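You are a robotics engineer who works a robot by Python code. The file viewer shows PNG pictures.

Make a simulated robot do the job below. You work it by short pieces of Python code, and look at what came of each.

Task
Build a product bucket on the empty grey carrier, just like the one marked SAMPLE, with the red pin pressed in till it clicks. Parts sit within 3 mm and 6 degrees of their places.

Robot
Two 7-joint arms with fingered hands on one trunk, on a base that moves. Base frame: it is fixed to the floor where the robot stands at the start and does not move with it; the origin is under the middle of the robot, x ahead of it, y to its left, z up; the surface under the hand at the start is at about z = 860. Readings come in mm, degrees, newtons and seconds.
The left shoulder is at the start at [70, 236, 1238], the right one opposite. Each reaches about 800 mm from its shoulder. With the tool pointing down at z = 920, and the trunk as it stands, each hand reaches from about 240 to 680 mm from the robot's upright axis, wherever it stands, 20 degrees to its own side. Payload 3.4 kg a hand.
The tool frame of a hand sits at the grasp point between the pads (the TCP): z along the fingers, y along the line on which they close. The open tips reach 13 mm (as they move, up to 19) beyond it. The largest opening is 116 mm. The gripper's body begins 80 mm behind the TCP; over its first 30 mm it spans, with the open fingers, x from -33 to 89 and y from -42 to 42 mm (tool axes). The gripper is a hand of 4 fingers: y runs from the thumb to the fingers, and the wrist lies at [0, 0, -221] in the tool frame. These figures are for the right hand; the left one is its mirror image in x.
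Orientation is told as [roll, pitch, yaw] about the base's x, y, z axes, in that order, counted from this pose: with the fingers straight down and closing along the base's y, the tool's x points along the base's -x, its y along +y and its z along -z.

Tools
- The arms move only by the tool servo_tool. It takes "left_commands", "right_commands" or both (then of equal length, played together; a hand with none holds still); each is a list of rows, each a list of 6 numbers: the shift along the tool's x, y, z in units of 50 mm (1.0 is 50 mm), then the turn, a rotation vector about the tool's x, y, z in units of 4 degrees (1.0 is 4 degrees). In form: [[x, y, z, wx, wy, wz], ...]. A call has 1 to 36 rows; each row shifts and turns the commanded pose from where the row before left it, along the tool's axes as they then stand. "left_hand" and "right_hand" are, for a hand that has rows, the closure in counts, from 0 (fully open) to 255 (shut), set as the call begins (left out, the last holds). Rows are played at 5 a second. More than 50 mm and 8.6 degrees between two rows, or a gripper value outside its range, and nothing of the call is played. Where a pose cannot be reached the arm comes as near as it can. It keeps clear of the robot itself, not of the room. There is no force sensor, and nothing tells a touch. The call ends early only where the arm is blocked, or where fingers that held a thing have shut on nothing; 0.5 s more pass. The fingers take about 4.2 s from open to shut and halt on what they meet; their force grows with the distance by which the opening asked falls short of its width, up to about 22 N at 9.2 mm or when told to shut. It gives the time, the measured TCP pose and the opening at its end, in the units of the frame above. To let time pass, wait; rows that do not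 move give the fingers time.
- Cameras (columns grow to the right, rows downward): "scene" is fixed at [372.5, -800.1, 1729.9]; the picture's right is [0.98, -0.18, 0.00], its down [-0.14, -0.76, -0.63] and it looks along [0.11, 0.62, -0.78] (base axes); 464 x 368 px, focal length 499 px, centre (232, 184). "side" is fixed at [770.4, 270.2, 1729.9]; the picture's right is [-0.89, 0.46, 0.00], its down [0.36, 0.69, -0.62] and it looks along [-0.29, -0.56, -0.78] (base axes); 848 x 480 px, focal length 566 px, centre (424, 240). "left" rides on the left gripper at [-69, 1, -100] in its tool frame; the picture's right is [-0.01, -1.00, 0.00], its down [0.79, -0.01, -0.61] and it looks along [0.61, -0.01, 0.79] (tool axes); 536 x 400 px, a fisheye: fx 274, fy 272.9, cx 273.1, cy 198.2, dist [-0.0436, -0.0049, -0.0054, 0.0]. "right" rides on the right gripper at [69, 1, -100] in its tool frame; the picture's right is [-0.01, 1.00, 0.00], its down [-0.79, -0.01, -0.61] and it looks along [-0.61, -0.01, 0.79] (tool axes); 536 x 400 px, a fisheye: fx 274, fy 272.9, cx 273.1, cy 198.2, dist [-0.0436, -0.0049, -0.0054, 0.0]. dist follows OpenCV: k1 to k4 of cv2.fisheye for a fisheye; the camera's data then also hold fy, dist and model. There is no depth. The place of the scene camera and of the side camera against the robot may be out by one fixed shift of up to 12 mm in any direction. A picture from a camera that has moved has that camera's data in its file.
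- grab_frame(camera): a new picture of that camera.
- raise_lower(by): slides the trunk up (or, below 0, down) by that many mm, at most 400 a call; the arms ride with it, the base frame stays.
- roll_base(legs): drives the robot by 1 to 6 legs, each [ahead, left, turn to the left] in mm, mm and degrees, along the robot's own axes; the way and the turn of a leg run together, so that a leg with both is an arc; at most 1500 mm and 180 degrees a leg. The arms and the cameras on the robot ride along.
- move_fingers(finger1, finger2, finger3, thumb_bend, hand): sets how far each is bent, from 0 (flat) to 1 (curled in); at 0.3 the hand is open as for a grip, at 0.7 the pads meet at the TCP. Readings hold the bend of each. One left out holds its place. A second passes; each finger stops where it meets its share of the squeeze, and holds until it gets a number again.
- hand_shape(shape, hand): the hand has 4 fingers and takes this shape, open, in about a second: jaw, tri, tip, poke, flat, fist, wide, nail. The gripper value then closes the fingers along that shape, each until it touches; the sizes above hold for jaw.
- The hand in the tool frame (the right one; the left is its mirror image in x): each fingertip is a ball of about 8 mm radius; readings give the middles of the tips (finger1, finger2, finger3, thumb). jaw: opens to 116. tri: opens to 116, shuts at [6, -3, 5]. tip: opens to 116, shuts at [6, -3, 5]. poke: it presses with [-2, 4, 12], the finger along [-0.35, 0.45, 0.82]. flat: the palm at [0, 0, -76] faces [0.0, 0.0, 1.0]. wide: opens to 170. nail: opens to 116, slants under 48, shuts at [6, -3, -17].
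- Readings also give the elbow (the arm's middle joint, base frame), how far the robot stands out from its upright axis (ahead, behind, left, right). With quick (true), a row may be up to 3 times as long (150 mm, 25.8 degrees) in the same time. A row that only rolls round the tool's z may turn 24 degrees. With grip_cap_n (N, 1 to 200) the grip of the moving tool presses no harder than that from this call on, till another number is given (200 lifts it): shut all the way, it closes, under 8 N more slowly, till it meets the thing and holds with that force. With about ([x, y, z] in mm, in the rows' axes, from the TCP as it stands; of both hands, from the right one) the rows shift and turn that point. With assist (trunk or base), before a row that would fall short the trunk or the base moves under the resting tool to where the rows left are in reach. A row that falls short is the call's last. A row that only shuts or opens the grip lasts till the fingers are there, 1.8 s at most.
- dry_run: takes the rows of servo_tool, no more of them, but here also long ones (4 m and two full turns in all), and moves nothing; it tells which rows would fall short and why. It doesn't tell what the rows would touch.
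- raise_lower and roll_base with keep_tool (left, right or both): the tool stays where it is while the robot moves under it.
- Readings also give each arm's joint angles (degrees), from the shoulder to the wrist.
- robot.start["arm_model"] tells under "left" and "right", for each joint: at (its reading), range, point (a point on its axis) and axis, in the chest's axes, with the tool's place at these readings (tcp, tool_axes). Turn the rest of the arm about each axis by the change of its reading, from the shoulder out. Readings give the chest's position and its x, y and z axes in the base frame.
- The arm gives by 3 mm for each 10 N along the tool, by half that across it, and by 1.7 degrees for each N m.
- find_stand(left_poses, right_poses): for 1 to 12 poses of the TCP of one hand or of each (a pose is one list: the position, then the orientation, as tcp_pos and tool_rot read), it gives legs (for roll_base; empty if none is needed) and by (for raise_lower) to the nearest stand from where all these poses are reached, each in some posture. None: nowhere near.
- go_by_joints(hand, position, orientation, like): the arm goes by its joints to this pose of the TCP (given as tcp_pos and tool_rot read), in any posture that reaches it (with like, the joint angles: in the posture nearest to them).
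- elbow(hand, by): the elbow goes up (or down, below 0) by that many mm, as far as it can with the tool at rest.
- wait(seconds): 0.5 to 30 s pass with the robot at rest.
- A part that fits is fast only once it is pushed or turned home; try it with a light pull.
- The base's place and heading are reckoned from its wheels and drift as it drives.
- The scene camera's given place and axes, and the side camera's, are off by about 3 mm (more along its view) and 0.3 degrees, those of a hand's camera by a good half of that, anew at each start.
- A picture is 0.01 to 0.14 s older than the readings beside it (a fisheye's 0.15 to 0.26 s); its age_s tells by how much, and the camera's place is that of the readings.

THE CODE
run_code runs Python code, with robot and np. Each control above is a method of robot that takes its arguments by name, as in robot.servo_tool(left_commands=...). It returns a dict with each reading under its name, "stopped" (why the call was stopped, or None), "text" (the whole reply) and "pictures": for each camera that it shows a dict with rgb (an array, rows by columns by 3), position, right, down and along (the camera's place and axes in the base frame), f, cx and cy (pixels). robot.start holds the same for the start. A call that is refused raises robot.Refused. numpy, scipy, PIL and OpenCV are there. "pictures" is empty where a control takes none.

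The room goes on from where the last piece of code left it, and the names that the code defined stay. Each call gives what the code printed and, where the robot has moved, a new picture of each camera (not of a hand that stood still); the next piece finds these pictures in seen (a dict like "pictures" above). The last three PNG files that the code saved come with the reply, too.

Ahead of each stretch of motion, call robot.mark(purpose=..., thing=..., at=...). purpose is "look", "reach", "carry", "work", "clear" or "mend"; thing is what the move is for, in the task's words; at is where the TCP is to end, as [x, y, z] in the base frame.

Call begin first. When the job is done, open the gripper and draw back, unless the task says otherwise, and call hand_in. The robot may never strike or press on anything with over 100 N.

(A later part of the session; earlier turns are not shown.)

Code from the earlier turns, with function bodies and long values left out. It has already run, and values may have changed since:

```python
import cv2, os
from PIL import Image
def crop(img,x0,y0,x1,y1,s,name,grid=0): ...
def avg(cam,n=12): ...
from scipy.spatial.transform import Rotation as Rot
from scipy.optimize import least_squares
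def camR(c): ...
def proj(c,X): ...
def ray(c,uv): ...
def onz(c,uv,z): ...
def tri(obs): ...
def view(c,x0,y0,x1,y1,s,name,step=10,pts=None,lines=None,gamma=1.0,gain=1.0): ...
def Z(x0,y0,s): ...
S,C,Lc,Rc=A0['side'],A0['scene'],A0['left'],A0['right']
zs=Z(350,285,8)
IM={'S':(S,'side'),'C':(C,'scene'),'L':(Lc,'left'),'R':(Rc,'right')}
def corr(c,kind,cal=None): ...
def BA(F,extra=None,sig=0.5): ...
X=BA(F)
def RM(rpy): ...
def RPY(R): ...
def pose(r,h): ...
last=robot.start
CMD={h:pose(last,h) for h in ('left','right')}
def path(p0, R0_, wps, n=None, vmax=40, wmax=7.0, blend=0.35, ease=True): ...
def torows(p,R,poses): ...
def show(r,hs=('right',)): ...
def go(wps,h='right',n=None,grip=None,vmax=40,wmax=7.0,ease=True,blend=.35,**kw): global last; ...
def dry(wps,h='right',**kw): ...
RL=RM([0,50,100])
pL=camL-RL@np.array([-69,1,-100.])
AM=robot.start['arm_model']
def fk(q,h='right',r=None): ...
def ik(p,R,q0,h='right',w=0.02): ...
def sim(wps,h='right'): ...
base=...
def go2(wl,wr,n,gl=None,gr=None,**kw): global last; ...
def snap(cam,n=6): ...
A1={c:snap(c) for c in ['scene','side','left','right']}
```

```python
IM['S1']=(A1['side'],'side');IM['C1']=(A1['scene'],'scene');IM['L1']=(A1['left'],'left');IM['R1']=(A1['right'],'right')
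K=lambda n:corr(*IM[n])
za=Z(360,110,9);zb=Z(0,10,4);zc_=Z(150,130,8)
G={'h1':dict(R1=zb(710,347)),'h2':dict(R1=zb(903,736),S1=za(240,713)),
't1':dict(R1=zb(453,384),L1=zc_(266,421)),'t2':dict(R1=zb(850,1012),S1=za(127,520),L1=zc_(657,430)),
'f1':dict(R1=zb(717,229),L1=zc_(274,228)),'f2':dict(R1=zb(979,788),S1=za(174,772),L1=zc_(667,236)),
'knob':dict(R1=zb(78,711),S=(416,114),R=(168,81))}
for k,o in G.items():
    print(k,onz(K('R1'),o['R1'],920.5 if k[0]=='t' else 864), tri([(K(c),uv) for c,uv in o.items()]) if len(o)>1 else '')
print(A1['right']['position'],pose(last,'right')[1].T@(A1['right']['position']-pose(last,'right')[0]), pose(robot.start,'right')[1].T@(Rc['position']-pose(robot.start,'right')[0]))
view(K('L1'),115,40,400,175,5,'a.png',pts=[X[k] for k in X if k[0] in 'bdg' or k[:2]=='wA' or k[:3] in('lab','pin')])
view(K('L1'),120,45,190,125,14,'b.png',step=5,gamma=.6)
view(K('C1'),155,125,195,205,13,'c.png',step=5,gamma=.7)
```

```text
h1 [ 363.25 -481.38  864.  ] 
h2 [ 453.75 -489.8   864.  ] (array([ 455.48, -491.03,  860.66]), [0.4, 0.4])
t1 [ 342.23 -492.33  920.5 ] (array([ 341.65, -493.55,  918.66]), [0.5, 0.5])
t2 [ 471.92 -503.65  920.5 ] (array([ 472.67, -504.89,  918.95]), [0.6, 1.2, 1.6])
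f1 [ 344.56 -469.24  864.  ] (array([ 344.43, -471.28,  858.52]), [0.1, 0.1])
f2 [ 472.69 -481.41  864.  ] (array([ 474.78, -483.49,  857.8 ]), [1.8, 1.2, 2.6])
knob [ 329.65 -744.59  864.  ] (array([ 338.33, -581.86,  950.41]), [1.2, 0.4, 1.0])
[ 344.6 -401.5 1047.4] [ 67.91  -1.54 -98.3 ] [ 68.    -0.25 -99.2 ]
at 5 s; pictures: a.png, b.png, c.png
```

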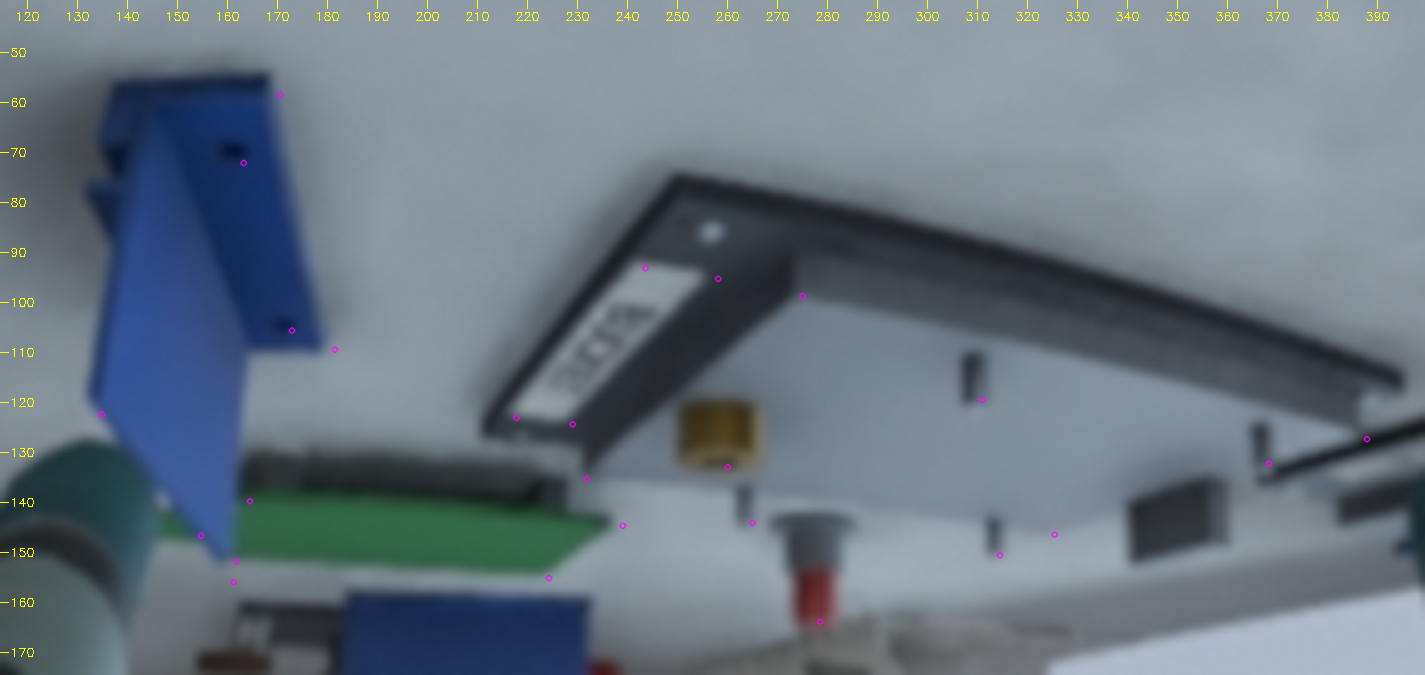

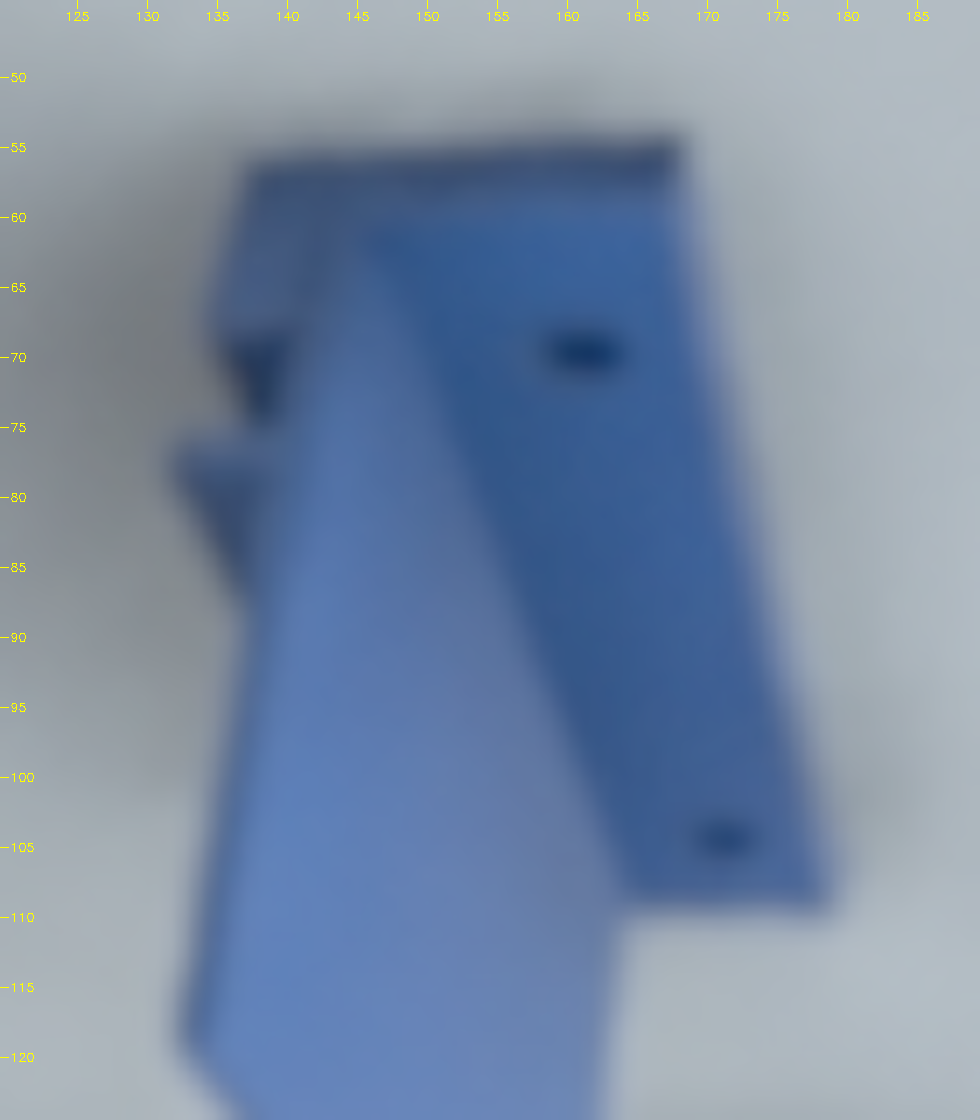

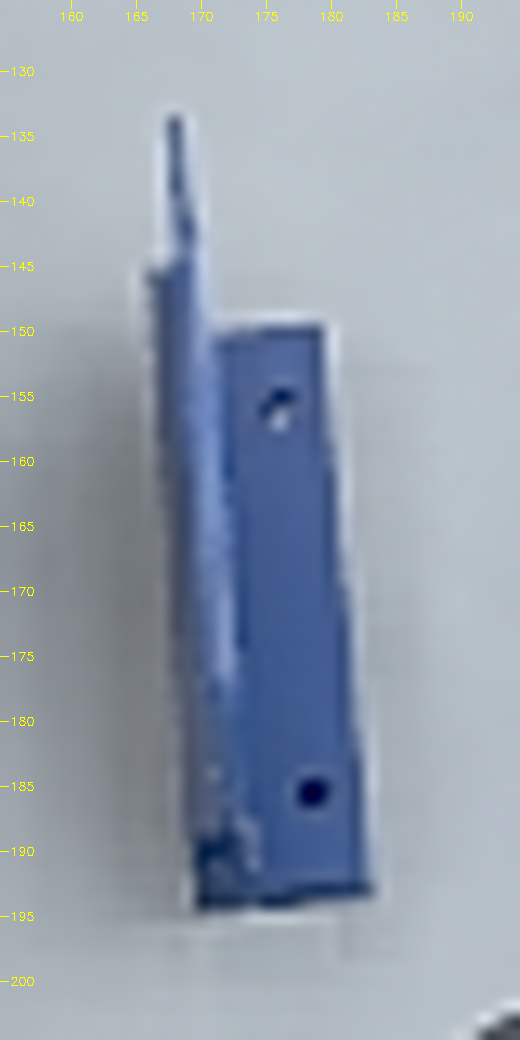

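```python
view(K('S'),390,100,440,160,14,'a.png',step=5)
view(K('R'),150,50,205,110,14,'b.png',step=5)
print(tri([(K('R1'),zb(312,750)),(K('R'),(187,101))]),tri([(K('R1'),zb(200,785)),(K('R'),(162,99.5))]))
p,R=pose(last,'right'); c=K('R1')
def ontool(c,uv,p,R,ax,val):
    o=R.T@(c['position']-p); d=R.T@ray(c,uv); return o+d*(val-o[ax])/d[ax]
for n,uv,x in [('tip',zb(797,517),19.5),('dip',zb(675,605),19.5),('pip',zb(445,790),19.5),('tip2',zb(850,782),-18.4),('dip2',zb(750,885),-18.4)]:
    print(n,ontool(c,uv,p,R,0,x))
print(camR(A1['right'])@R); print(camR(Rc)@pose(robot.start,'right')[1])
print(np.degrees(Rot.from_matrix((camR(A1['right'])@R).T@(camR(Rc)@pose(robot.start,'right')[1])).as_rotvec()))
```

```text
(array([ 378.21, -568.91,  919.99]), [1.0, 1.0]) (array([ 369.75, -606.15,  923.5 ]), [1.8, 1.8])
tip [ 19.5  -32.39   8.19]
dip [ 19.5  -40.45 -10.54]
pip [ 19.5  -52.67 -38.8 ]
tip2 [-18.4  -31.65   9.35]
dip2 [-18.4  -40.61  -9.82]
[[-0.01  1.   -0.  ]
 [-0.79 -0.01 -0.61]
 [-0.61 -0.    0.79]]
[[-0.01  1.    0.  ]
 [-0.8  -0.01 -0.61]
 [-0.61 -0.01  0.8 ]]
[-0.33 -0.07  0.06]
at 5 s; pictures: a.png, b.png
```

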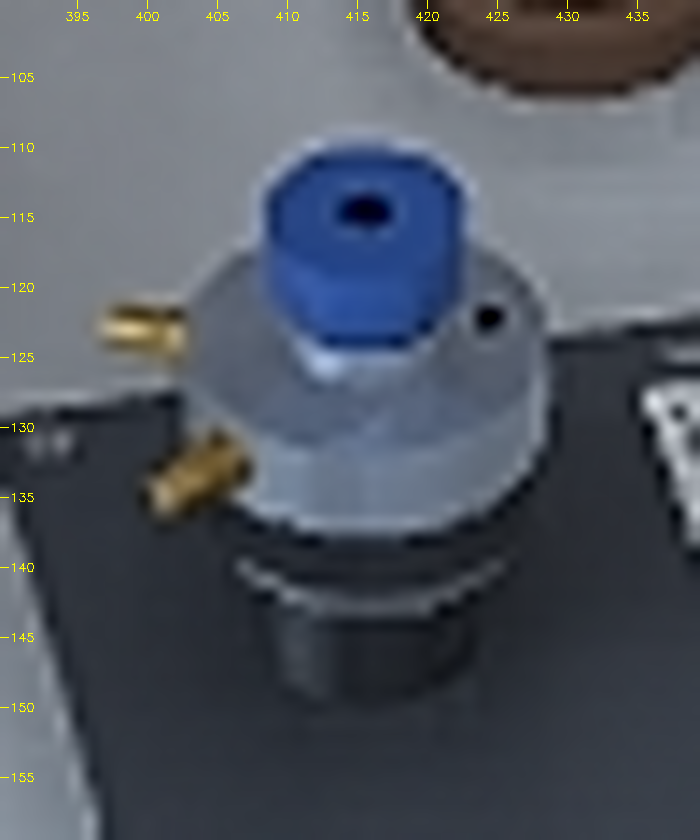

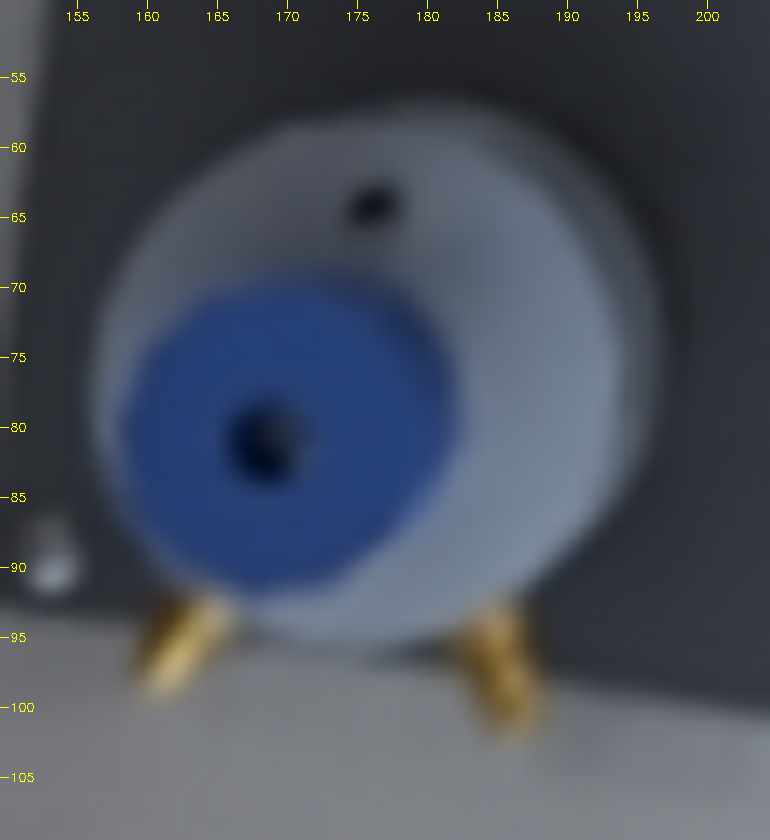

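```python
CMD['right']=pose(last,'right')
robot.mark(purpose='reach',thing='first blue side wall',at=[407,-498,905])
go([([407.4,-462,954],[0,0,-14]),([407.1,-498,948],[0,0,-5.1])],n=6,grip=172)
```

```text
t 6.4 stopped None chest [2.0, -0.4, 1237.7] base [-0.2, -1.6, -0.1]
right [407.5, -498.6, 949.8] [0.2, 0.1, -5.1] w 38.2 | cmd [ 407.1 -498.   948. ] [ 0.   0.  -5.1] | q [19.9, 86.3, -28.4, 95.5, 85.8, -81.8, -77.7] elbow [105.3, -507.5, 1216.8]
   tips [[18.9, 27.3, 3.7], [-19.0, 27.0, 3.1], [-18.6, -27.3, 4.3], [19.5, -27.4, 4.3]] [0.57, 0.57, 0.57, 0.57]
at 6 s; pictures: scene, right, side
```

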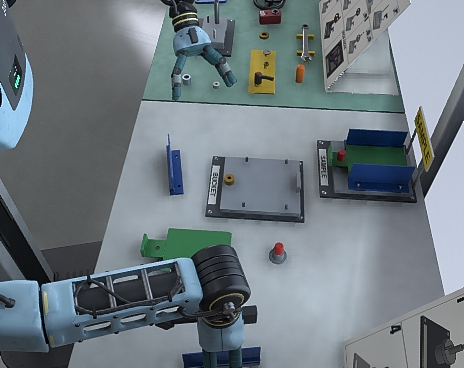

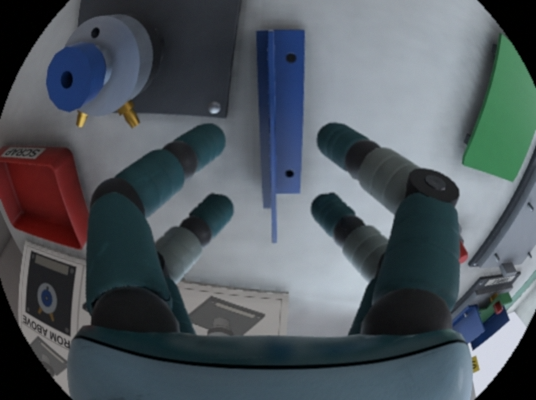

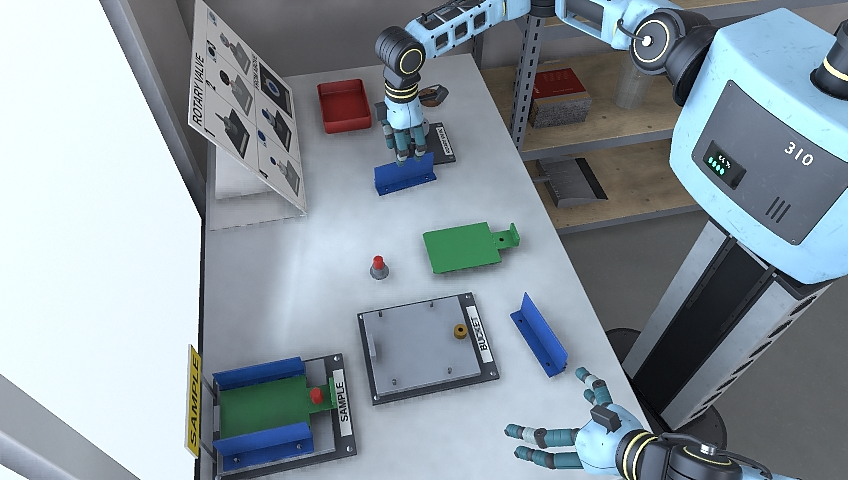

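```python
LOG=[(Rc,pose(robot.start,'right')),(A1['right'],(np.array([407.8,-426.4,949.1]),RM([0,0,-22.8])))]
def shot(name,cam='right',n=6):
    p=snap(cam,n); IM[name]=(p,cam)
    if cam=='right':
        LOG.append((p,pose(last,'right'))); p['cmd']=CMD['right']; p['read']=pose(last,'right'); p['tips']=np.array(last['right_fingertips'])
    return K(name)
c=shot('R2')
for cc,(p,R) in LOG: print(R.T@(cc['position']-p),np.degrees(Rot.from_matrix(camR(cc)@R).as_rotvec()))
view(c,190,20,360,250,5,'a.png')
view(c,250,22,312,82,16,'b.png',gamma=.6,step=5)
view(c,250,160,312,250,12,'c.png',gamma=.6,step=5)
```

```text
[ 68.    -0.25 -99.2 ] [ 28.98  29.54 -86.95]
[ 67.91  -1.54 -98.3 ] [ 29.29  29.37 -87.09]
[ 68.05   1.52 -99.08] [ 29.13  29.45 -86.95]
at 6 s; pictures: a.png, b.png, c.png
```

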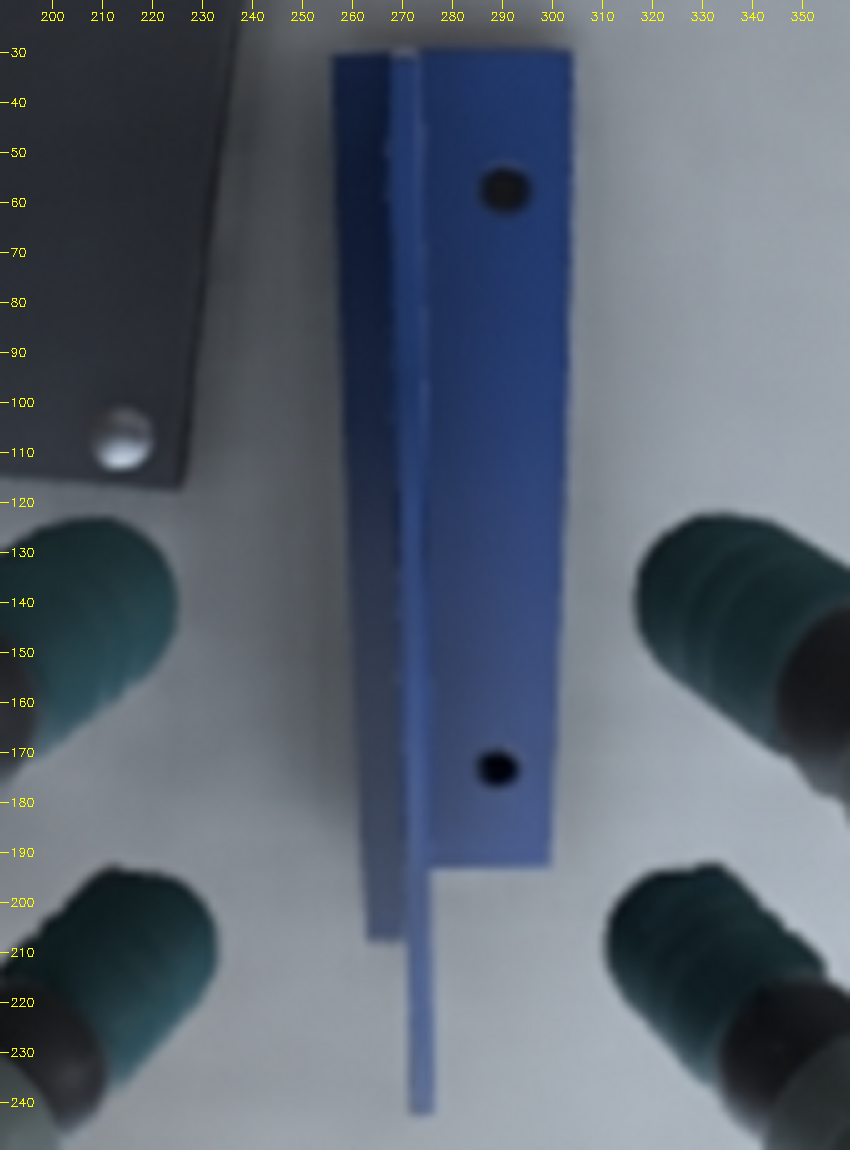

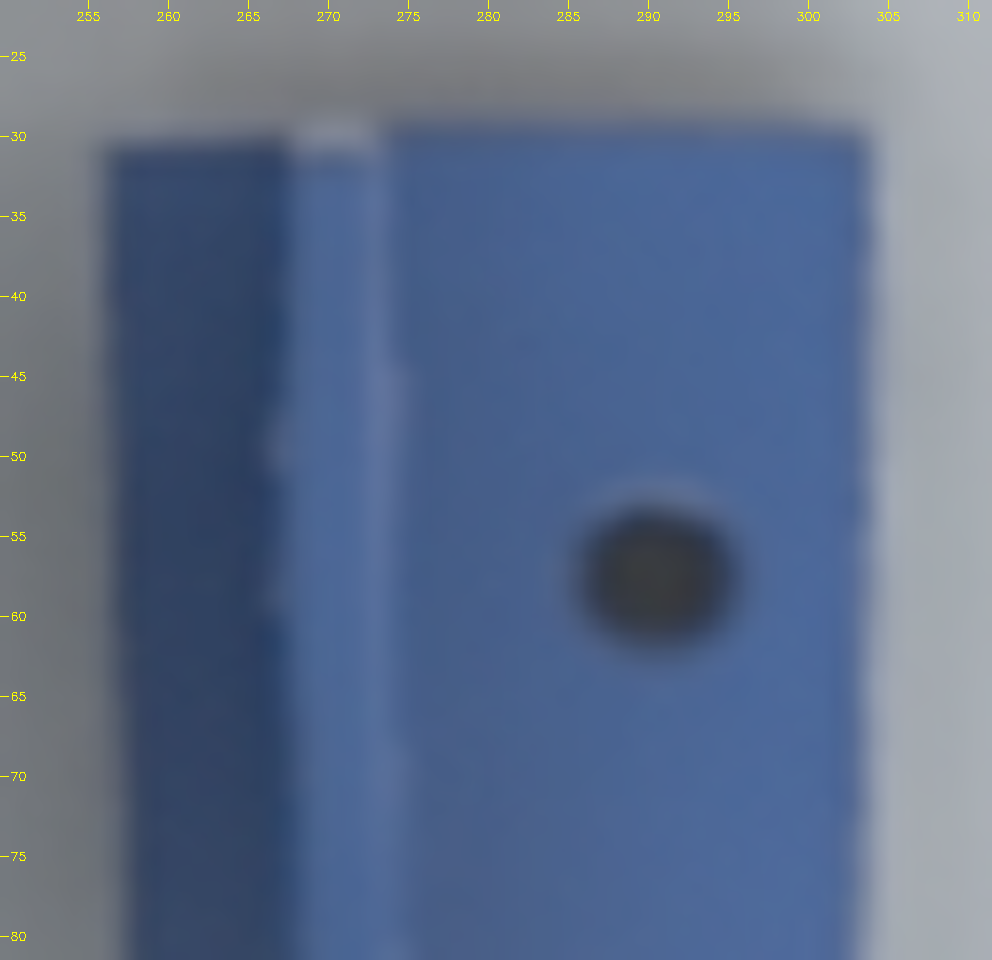

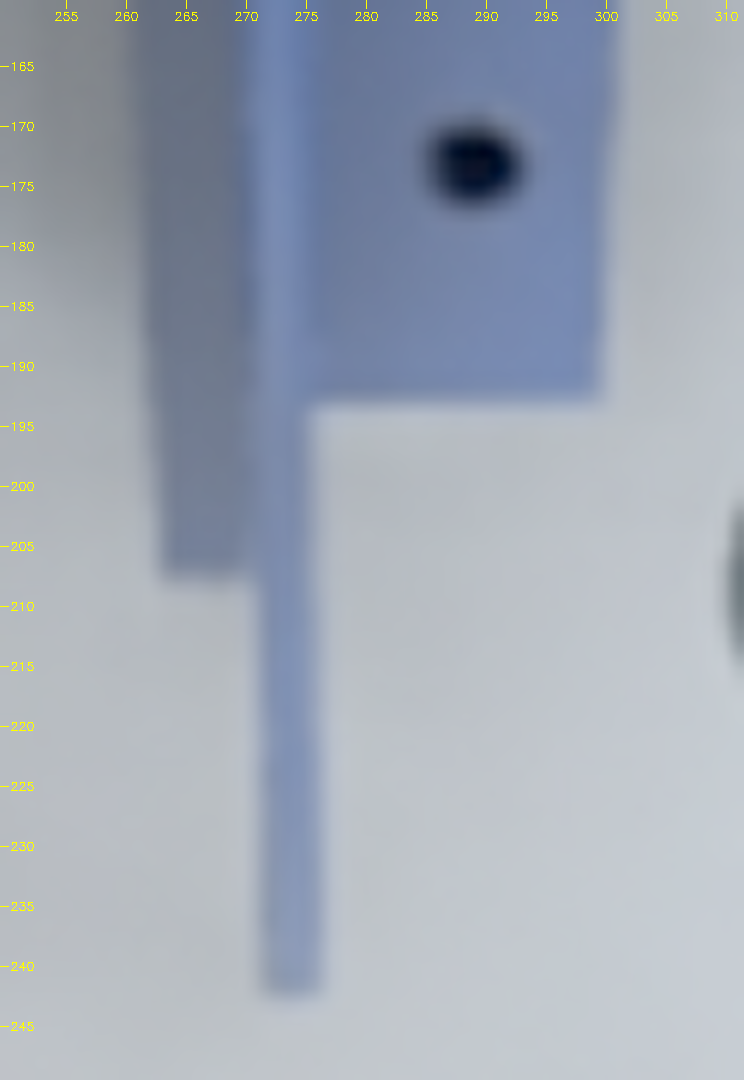

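```python
c=K('R2')
Rw=Rot.from_euler('z',-5.1,degrees=True).as_matrix(); pw=np.array([407.1,-498,860.5])
for n,uv,z in [('h1',(290.6,57.7),865.5),('h2',(289,173.3),865.5),('h1l',(285.5,57.7),865.5),('h1r',(295.7,57.7),865.5),('f1',(304,29.3),865.5),('f2',(299.6,193),865.5),('t2l',(271.1,242.5),920.5),('t2r',(276.3,242.5),920.5),('t1l',(267,41),920.5),('t1r',(274.7,41),920.5),('r2',(262.8,208),884),('r1',(256,30.5),884)]:
    print(n,Rw.T@(onz(c,uv,z)-pw))
# camera motion against commanded motion
p1,R1_=LOG[1][1]; tc=R1_.T@(LOG[1][0]['position']-p1); Rc_t=camR(LOG[1][0])@R1_
R2_=camR(LOG[2][0]).T@Rc_t; print(LOG[2][0]['position']-R2_@tc,RPY(R2_))
go([([407.1,-498,905],[0,0,-5.1])],n=4,grip=205)
go([([407.1,-498,905],[0,0,-5.1])],n=1,grip=255)
```

```text
h1 [-43.4   13.91   5.  ]
h2 [47.43 14.43  5.  ]
h1l [-43.34  10.58   5.  ]
h1r [-43.47  17.25   5.  ]
f1 [-63.86  22.37   5.  ]
f2 [66.82 23.78  5.  ]
t2l [68.01  0.22 60.  ]
t2r [68.05  3.74 60.  ]
t1l [-58.77  -0.33  60.  ]
t1r [-58.73   3.12  60.  ]
r2 [67.49 -6.28 23.5 ]
r1 [-63.26  -7.23  23.5 ]
[ 407.54 -495.74  950.53] [ 0.01  0.14 -5.  ]
t 7.8 stopped None chest [1.9, -0.2, 1237.8] base [-0.2, -1.6, -0.1]
right [406.3, -498.7, 905.1] [0.1, 0.1, -5.1] w 22.8 | cmd [ 407.1 -498.   905. ] [ 0.   0.  -5.1] | q [17.4, 82.7, -30.6, 93.1, 82.2, -77.4, -78.1] elbow [106.2, -508.9, 1199.1]
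   tips [[18.4, 19.5, 4.7], [-19.5, 18.6, 4.3], [-19.1, -19.3, 4.7], [18.7, -18.5, 4.0]] [0.63, 0.63, 0.63, 0.62]
t 9.6 stopped None chest [2.0, -0.3, 1237.7] base [-0.2, -1.6, -0.1]
right [407.3, -498.8, 904.7] [0.1, 0.1, -5.1] w 0.5 | cmd [ 407.1 -498.   905. ] [ 0.   0.  -5.1] | q [17.6, 82.5, -30.6, 92.9, 82.0, -77.5, -78.1] elbow [109.5, -505.9, 1197.3]
   tips [[19.0, 6.6, 3.7], [-18.1, 7.3, 4.2], [-19.2, -6.4, 4.1], [18.7, -5.7, 2.6]] [0.71, 0.71, 0.71, 0.73]
at 10 s; pictures: scene, right, side
```

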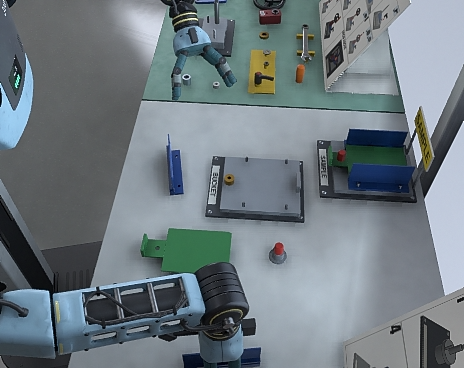

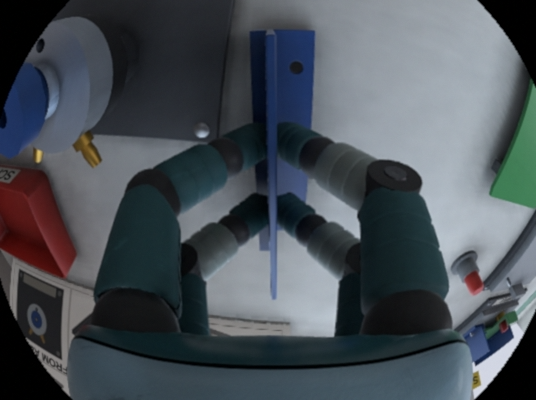

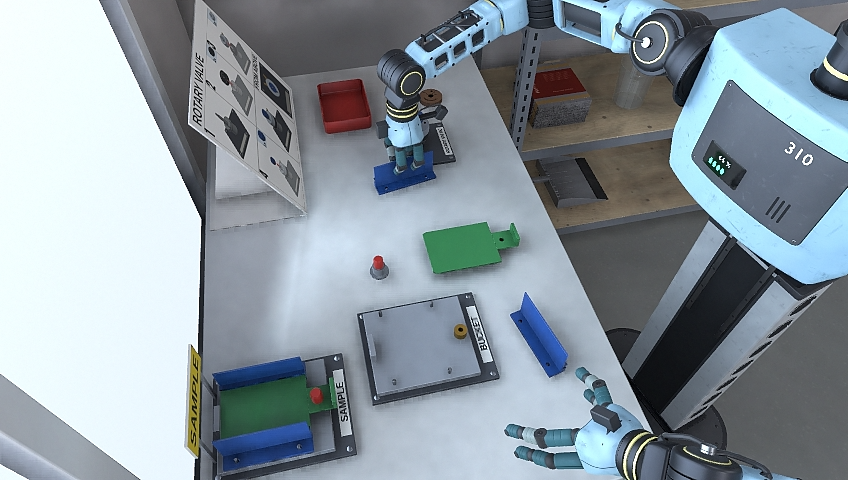

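```python
c=shot('R3')
robot.mark(purpose='carry',thing='first blue side wall',at=[583,-82,921])
go([([409,-494,968],[0,0,-5.1]),([578,-95,968],[0,0,-14.6]),([583,-82.4,943],[0,0,-14.6])],vmax=40,blend=.5)
c=shot('R4'); cl=shot('L4','left'); cs=shot('S4','side',2)
view(c,60,0,380,300,4,'a.png',step=20)
view(cl,240,70,420,210,7,'b.png')
view(cs,360,320,490,410,9,'c.png')
```

```text
t 13.3 stopped None chest [3.5, 1.3, 1237.2] base [-0.2, -1.6, -0.1]
right [583.3, -81.3, 942.2] [-0.2, 0.0, -14.7] w 0.5 | cmd [583.  -82.4 943. ] [  0.    0.  -14.6] | q [65.1, 7.2, -55.2, 55.4, 51.4, -98.8, -37.9] elbow [326.8, -246.5, 1135.4]
   tips [[19.0, 6.6, 3.7], [-18.1, 7.3, 4.2], [-19.2, -6.4, 4.1], [18.7, -5.7, 2.6]] [0.71, 0.71, 0.71, 0.73]
at 13 s; pictures: scene, right, side, a.png, b.png, c.png
```

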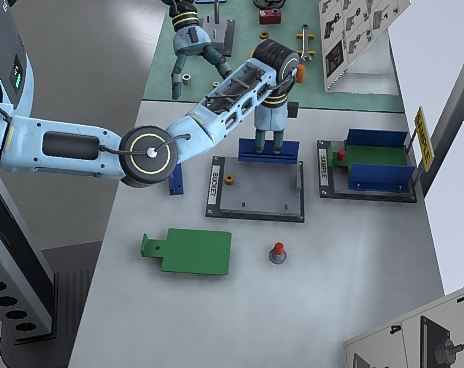

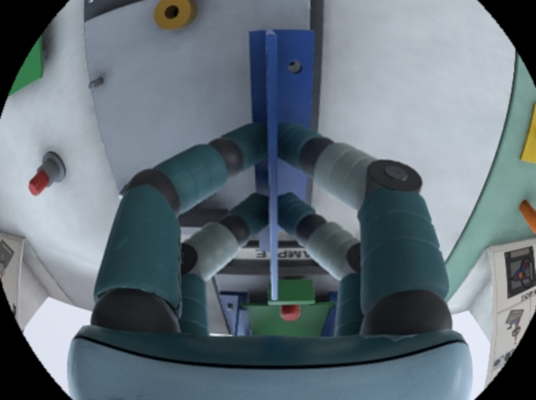

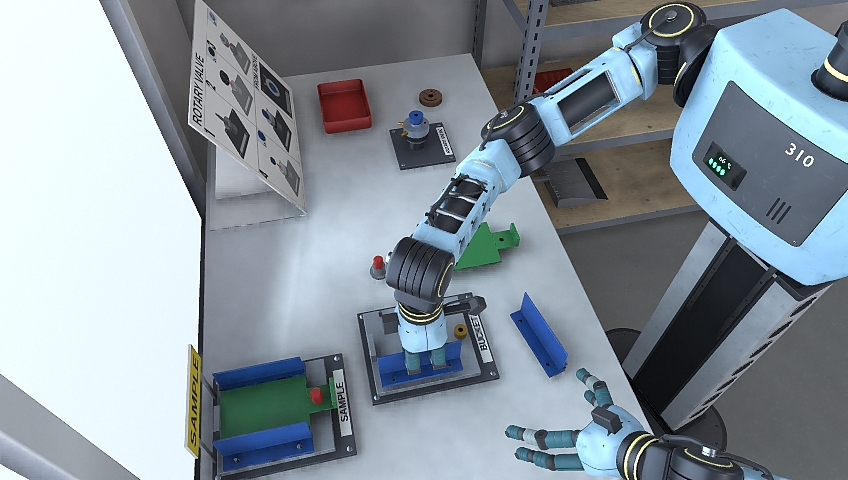

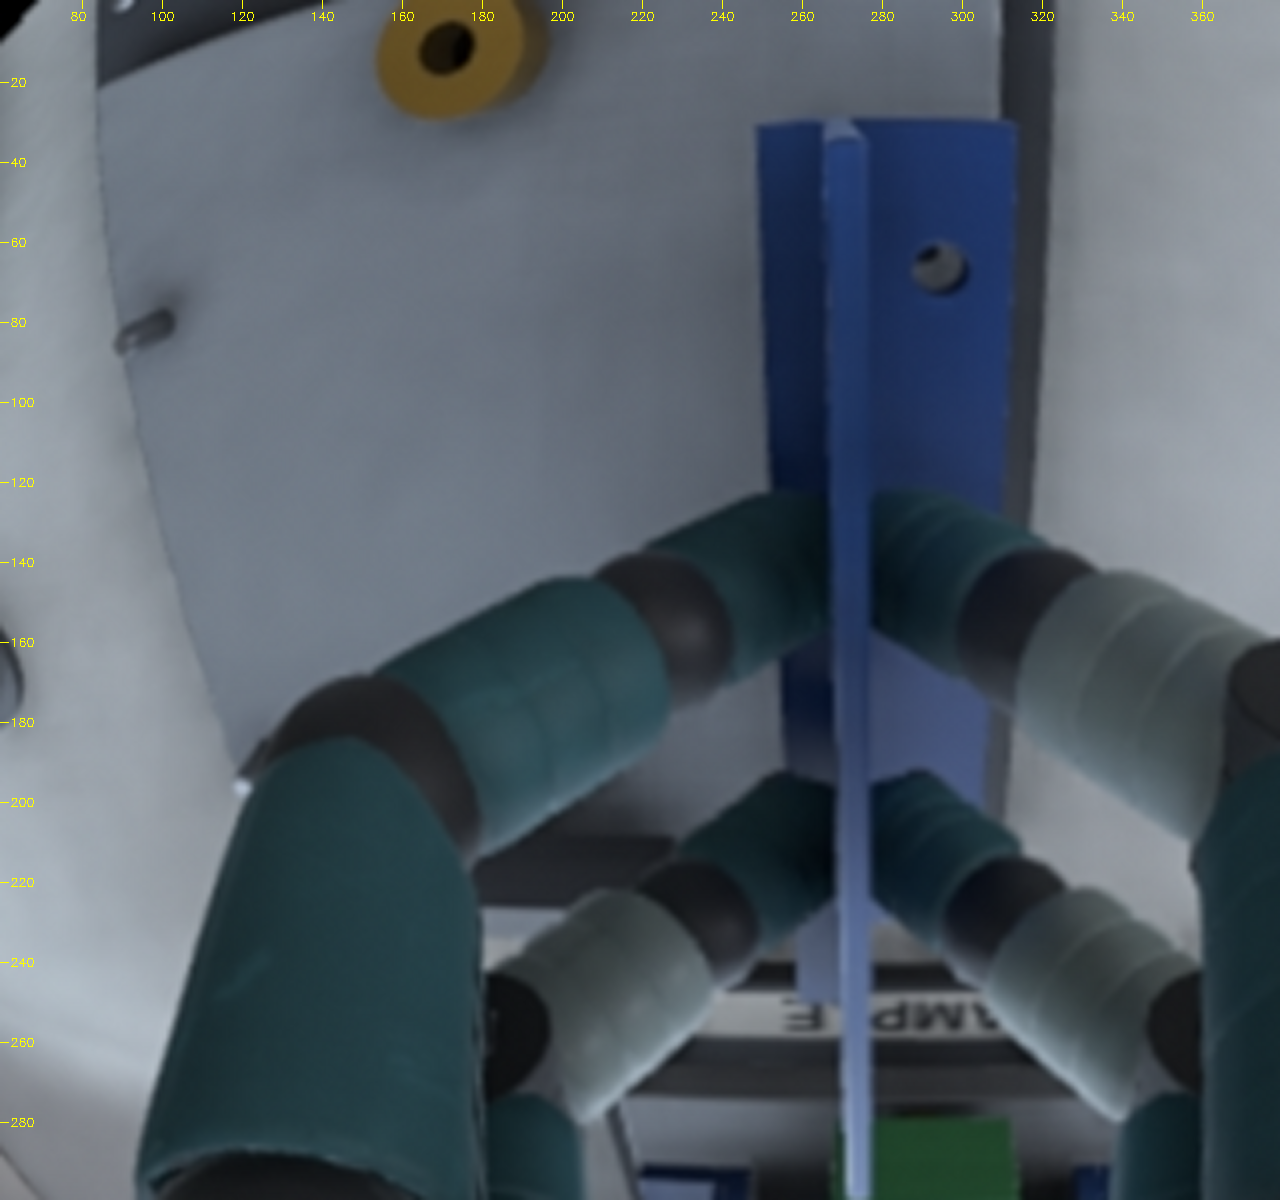

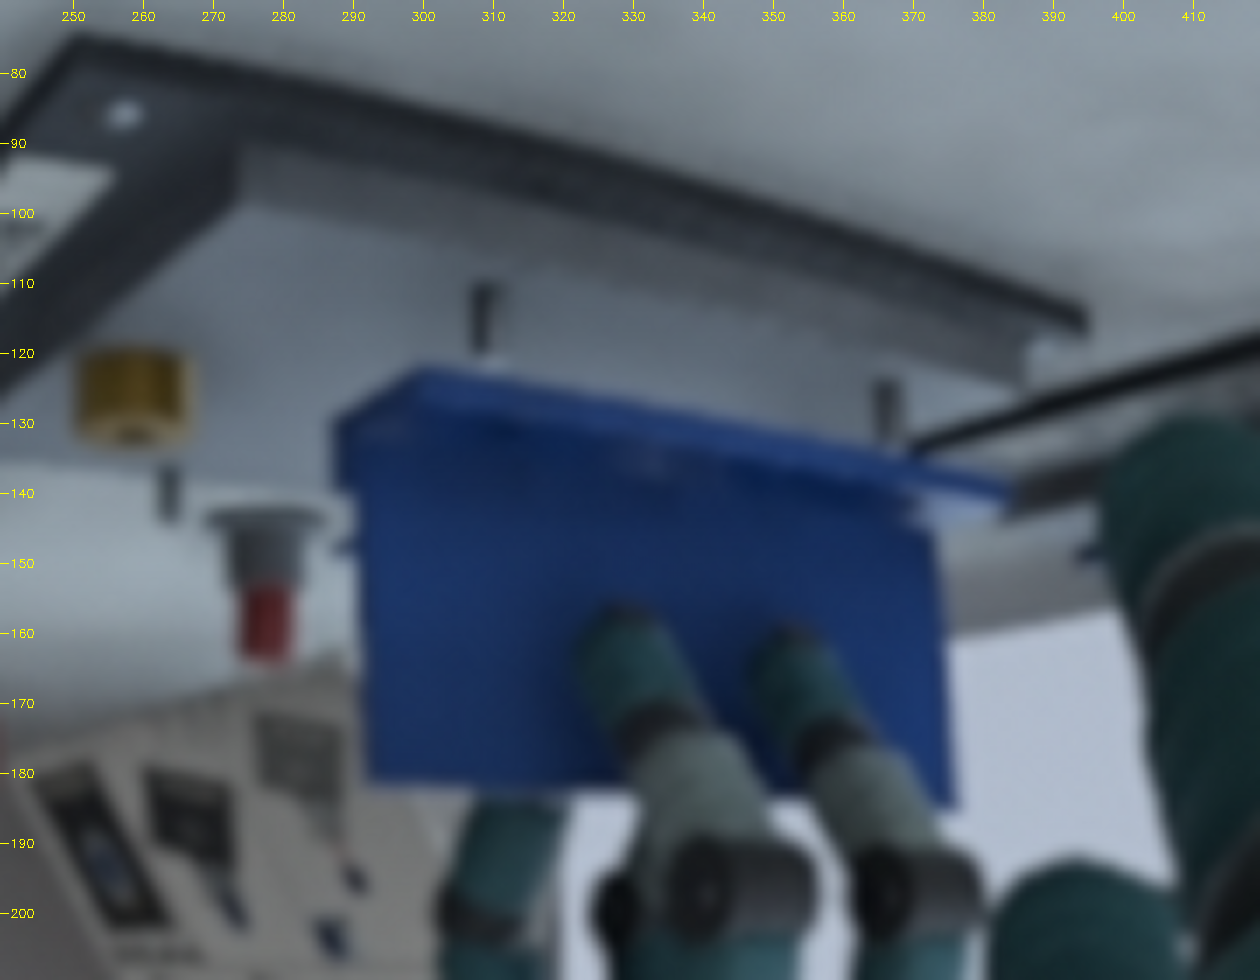

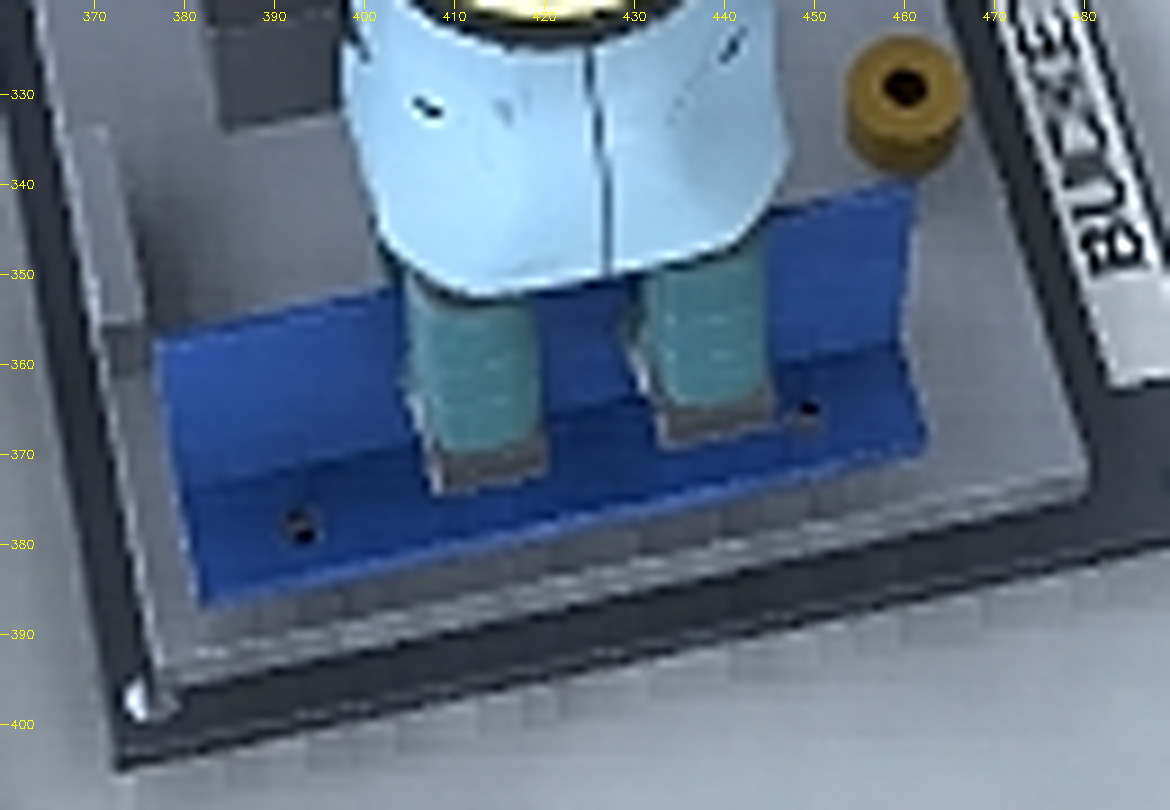

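```python
from scipy.ndimage import map_coordinates,gaussian_filter1d
def T_(x): return np.array(x[:3],float),Rot.from_euler('xyz',x[3:6],degrees=True).as_matrix()
def app(x,P_): t,R=T_(x); return np.atleast_2d(P_)@R.T+t
def seg(a,b,step=4,m=2):
    a=np.array(a,float);b=np.array(b,float);L=np.linalg.norm(b-a);d=(b-a)/L
    m=min(m,L/3); ts=np.linspace(m,L-m,max(2,int(L/step))); return [(a+t*d,d) for t in ts]
def circ(c,r,a0=0,a1=360,n=16):
    return [(np.array(c,float)+r*np.array([np.cos(a),np.sin(a),0]),np.array([-np.sin(a),np.cos(a),0])) for a in np.radians(np.linspace(a0,a1,n,endpoint=False))]
def edges(c,x,E,rng=3,mask=None,thr=2.5):
    Pm=np.array([e[0] for e in E]);D=np.array([e[1] for e in E])
    u=proj(c,app(x,Pm));t=proj(c,app(x,Pm+.1*D))-u;t/=np.linalg.norm(t,axis=1)[:,None];n=np.c_[-t[:,1],t[:,0]]
    s=np.arange(-rng-1.5,rng+1.51,.125); Q=u[:,None,:]+s[None,:,None]*n[:,None,:]
    img=c['rgb'].astype(float);H,W=img.shape[:2]
    V=np.stack([map_coordinates(img[...,k],[Q[...,1],Q[...,0]],order=3,mode='nearest') for k in range(3)],-1)
    g=np.linalg.norm(gaussian_filter1d(V,4,axis=1,order=1),axis=2)*8
    g[:,np.abs(s)>rng]=0; j=g.argmax(1); m=u+s[j][:,None]*n
    ok=(g.max(1)>thr)&(np.abs(s[j])<rng-.1)&(m[:,0]>2)&(m[:,1]>2)&(m[:,0]<W-3)&(m[:,1]<H-3)
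    if mask is not None: ok&=~mask[np.clip(m[:,1].round().astype(int),0,H-1),np.clip(m[:,0].round().astype(int),0,W-1)]
    return Pm[ok],m[ok],n[ok]
def ptobs(L):
    Pm=np.array([l[0] for l in L for _ in (0,1)],float);m=np.array([l[1] for l in L for _ in (0,1)],float);n=np.tile(np.eye(2),(len(L),1))*2
    return Pm,m,n
def cat(*o): return tuple(np.vstack([a[i] for a in o]) for i in range(3))
def eres(c,x,o): return ((proj(c,app(x,o[0]))-o[1])*o[2]).sum(1)
def dcam(c,d): return corr(c,'k',{'k':d})
def fitcam(c,items,mask=None,sp=(2,.3),rngs=(4,2.5,2)):
    d=np.zeros(6)
    for rng in rngs:
        O=[(x,cat(edges(dcam(c,d),x,E,rng,mask),*( [ptobs(pts)] if pts else []))) for x,E,pts in items]
        f=lambda d:np.r_[np.concatenate([eres(dcam(c,d),x,o) for x,o in O])/.5,d[:3]/sp[0],d[3:]/sp[1]]
        d=least_squares(f,d,loss='soft_l1').x
    r=f(d)[:-6]*.5; print('cam',d,'n',len(r),'med',np.median(np.abs(r)).round(2))
    cc=dcam(c,d); cc['O']=O; return cc
def fitobj(x0,items,sp=(10,10,10,5,5,5),rngs=(4,2.5,2)):
    x0=np.array(x0,float);x=x0.copy()
    for rng in rngs:
        O=[(c,cat(edges(c,x,E,rng,mask),*([ptobs(pts)] if pts else []))) for c,E,mask,pts in items]
        f=lambda x:np.r_[np.concatenate([eres(c,x,o) for c,o in O])/.5,(x-x0)/np.array(sp)]
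        s=least_squares(f,x,loss='soft_l1');x=s.x
    print('obj',x,'sd',np.sqrt(np.diag(np.linalg.inv(s.jac.T@s.jac))),[(len(o[0]),np.median(np.abs(eres(c,x,o))).round(2)) for c,o in O])
    return x
def rel(a,b):
    ta,Ra=T_(a);tb,Rb=T_(b);return np.r_[Ra.T@(tb-ta),Rot.from_matrix(Ra.T@Rb).as_euler('xyz',degrees=True)]
def comp(a,b):
    ta,Ra=T_(a);tb,Rb=T_(b);return np.r_[Ra@tb+ta,Rot.from_matrix(Ra@Rb).as_euler('xyz',degrees=True)]
def dots(c,items,box,s,name,**kw):
    im=view(c,*box,s,None,**kw)
    for (x,E),col in zip(items,[(255,255,0),(255,0,255),(0,255,255),(255,128,0)]):
        for p in proj(c,app(x,np.array([e[0] for e in E]))):
            cv2.circle(im,(int(((p[0]-box[0]+.5)*s-.5)*16),int(((p[1]-box[1]+.5)*s-.5)*16)),20,col,-1,cv2.LINE_AA,4)
    Image.fromarray(im).save(name)
def polymask(*polys,shape=(400,536)):
    m=np.zeros(shape,np.uint8)
    for p in polys: cv2.fillPoly(m,[np.array(p,np.int32)],1)
    return m>0
xC=np.array([569.9,-132.6,876.5,0,0,-14.6])
for k in ['lab1','lab2','lab3','lab4','boss','d_nl','d_fl','d_nr','d_fr']: print(k,rel(xC,np.r_[X[k],0,0,0])[:3])
for uv in [zs(974,57),zs(57,232),zs(183,958),zs(1198,738)]: print(rel(xC,np.r_[onz(K('S'),uv,866.3),0,0,0])[:3])
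for uv in [zs(145,400),zs(176,393),zs(205,565),zs(168,570)]: print('stop',rel(xC,np.r_[onz(K('S'),uv,896.5),0,0,0])[:3])
Etop=dict(n=seg([-95,-75,0],[-95,75,0]),f=seg([75,-75,0],[75,75,0]),l=seg([-95,75,0],[75,75,0]),r=seg([-95,-75,0],[75,-75,0]))
Ebase=dict(n=seg([-123,-83,-10],[-123,83,-10]),f=seg([83,-83,-10],[83,83,-10]),l=seg([-123,83,-10],[83,83,-10]),r=seg([-123,-83,-10],[83,-83,-10]))
Eboss=circ([-80,0,15],11,n=24)+circ([-80,0,15],4.2)
Edow=sum([circ([a,b,12],2.5,n=6) for a in(-45,45) for b in(-64.5,64.5)],[])
Eall=sum(Etop.values(),[])+sum(Ebase.values(),[])+Eboss+Edow
dots(K('S'),[(xC,Eall)],(350,285,510,410),8,'a.png')
dots(K('R4'),[(xC,Eall)],(60,0,340,220),5,'b.png')
view(K('R4'),280,52,310,82,30,'c.png',step=5,gamma=.6)
```

```text
lab1 [-105.93   55.99  -10.19]
lab2 [-122.39   55.63  -10.08]
lab3 [-122.48  -55.56  -10.14]
lab4 [-105.79  -55.14   -9.77]
boss [-80.15   0.38  15.47]
d_nl [-45.22  64.39  11.22]
d_fl [45.37 64.44 11.12]
d_nr [-45.13 -64.31  12.06]
d_fr [ 45.11 -64.38  12.73]
[-124.79  -83.74  -10.2 ]
[ 84.81 -82.96 -10.2 ]
[ 84.81  86.94 -10.2 ]
[-124.83   85.7   -10.2 ]
stop [ 73.   -20.48  20.  ]
stop [ 66.47 -20.71  20.  ]
stop [67.12 19.27 20.  ]
stop [74.58 18.75 20.  ]
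at 13 s; pictures: a.png, b.png, c.png
```

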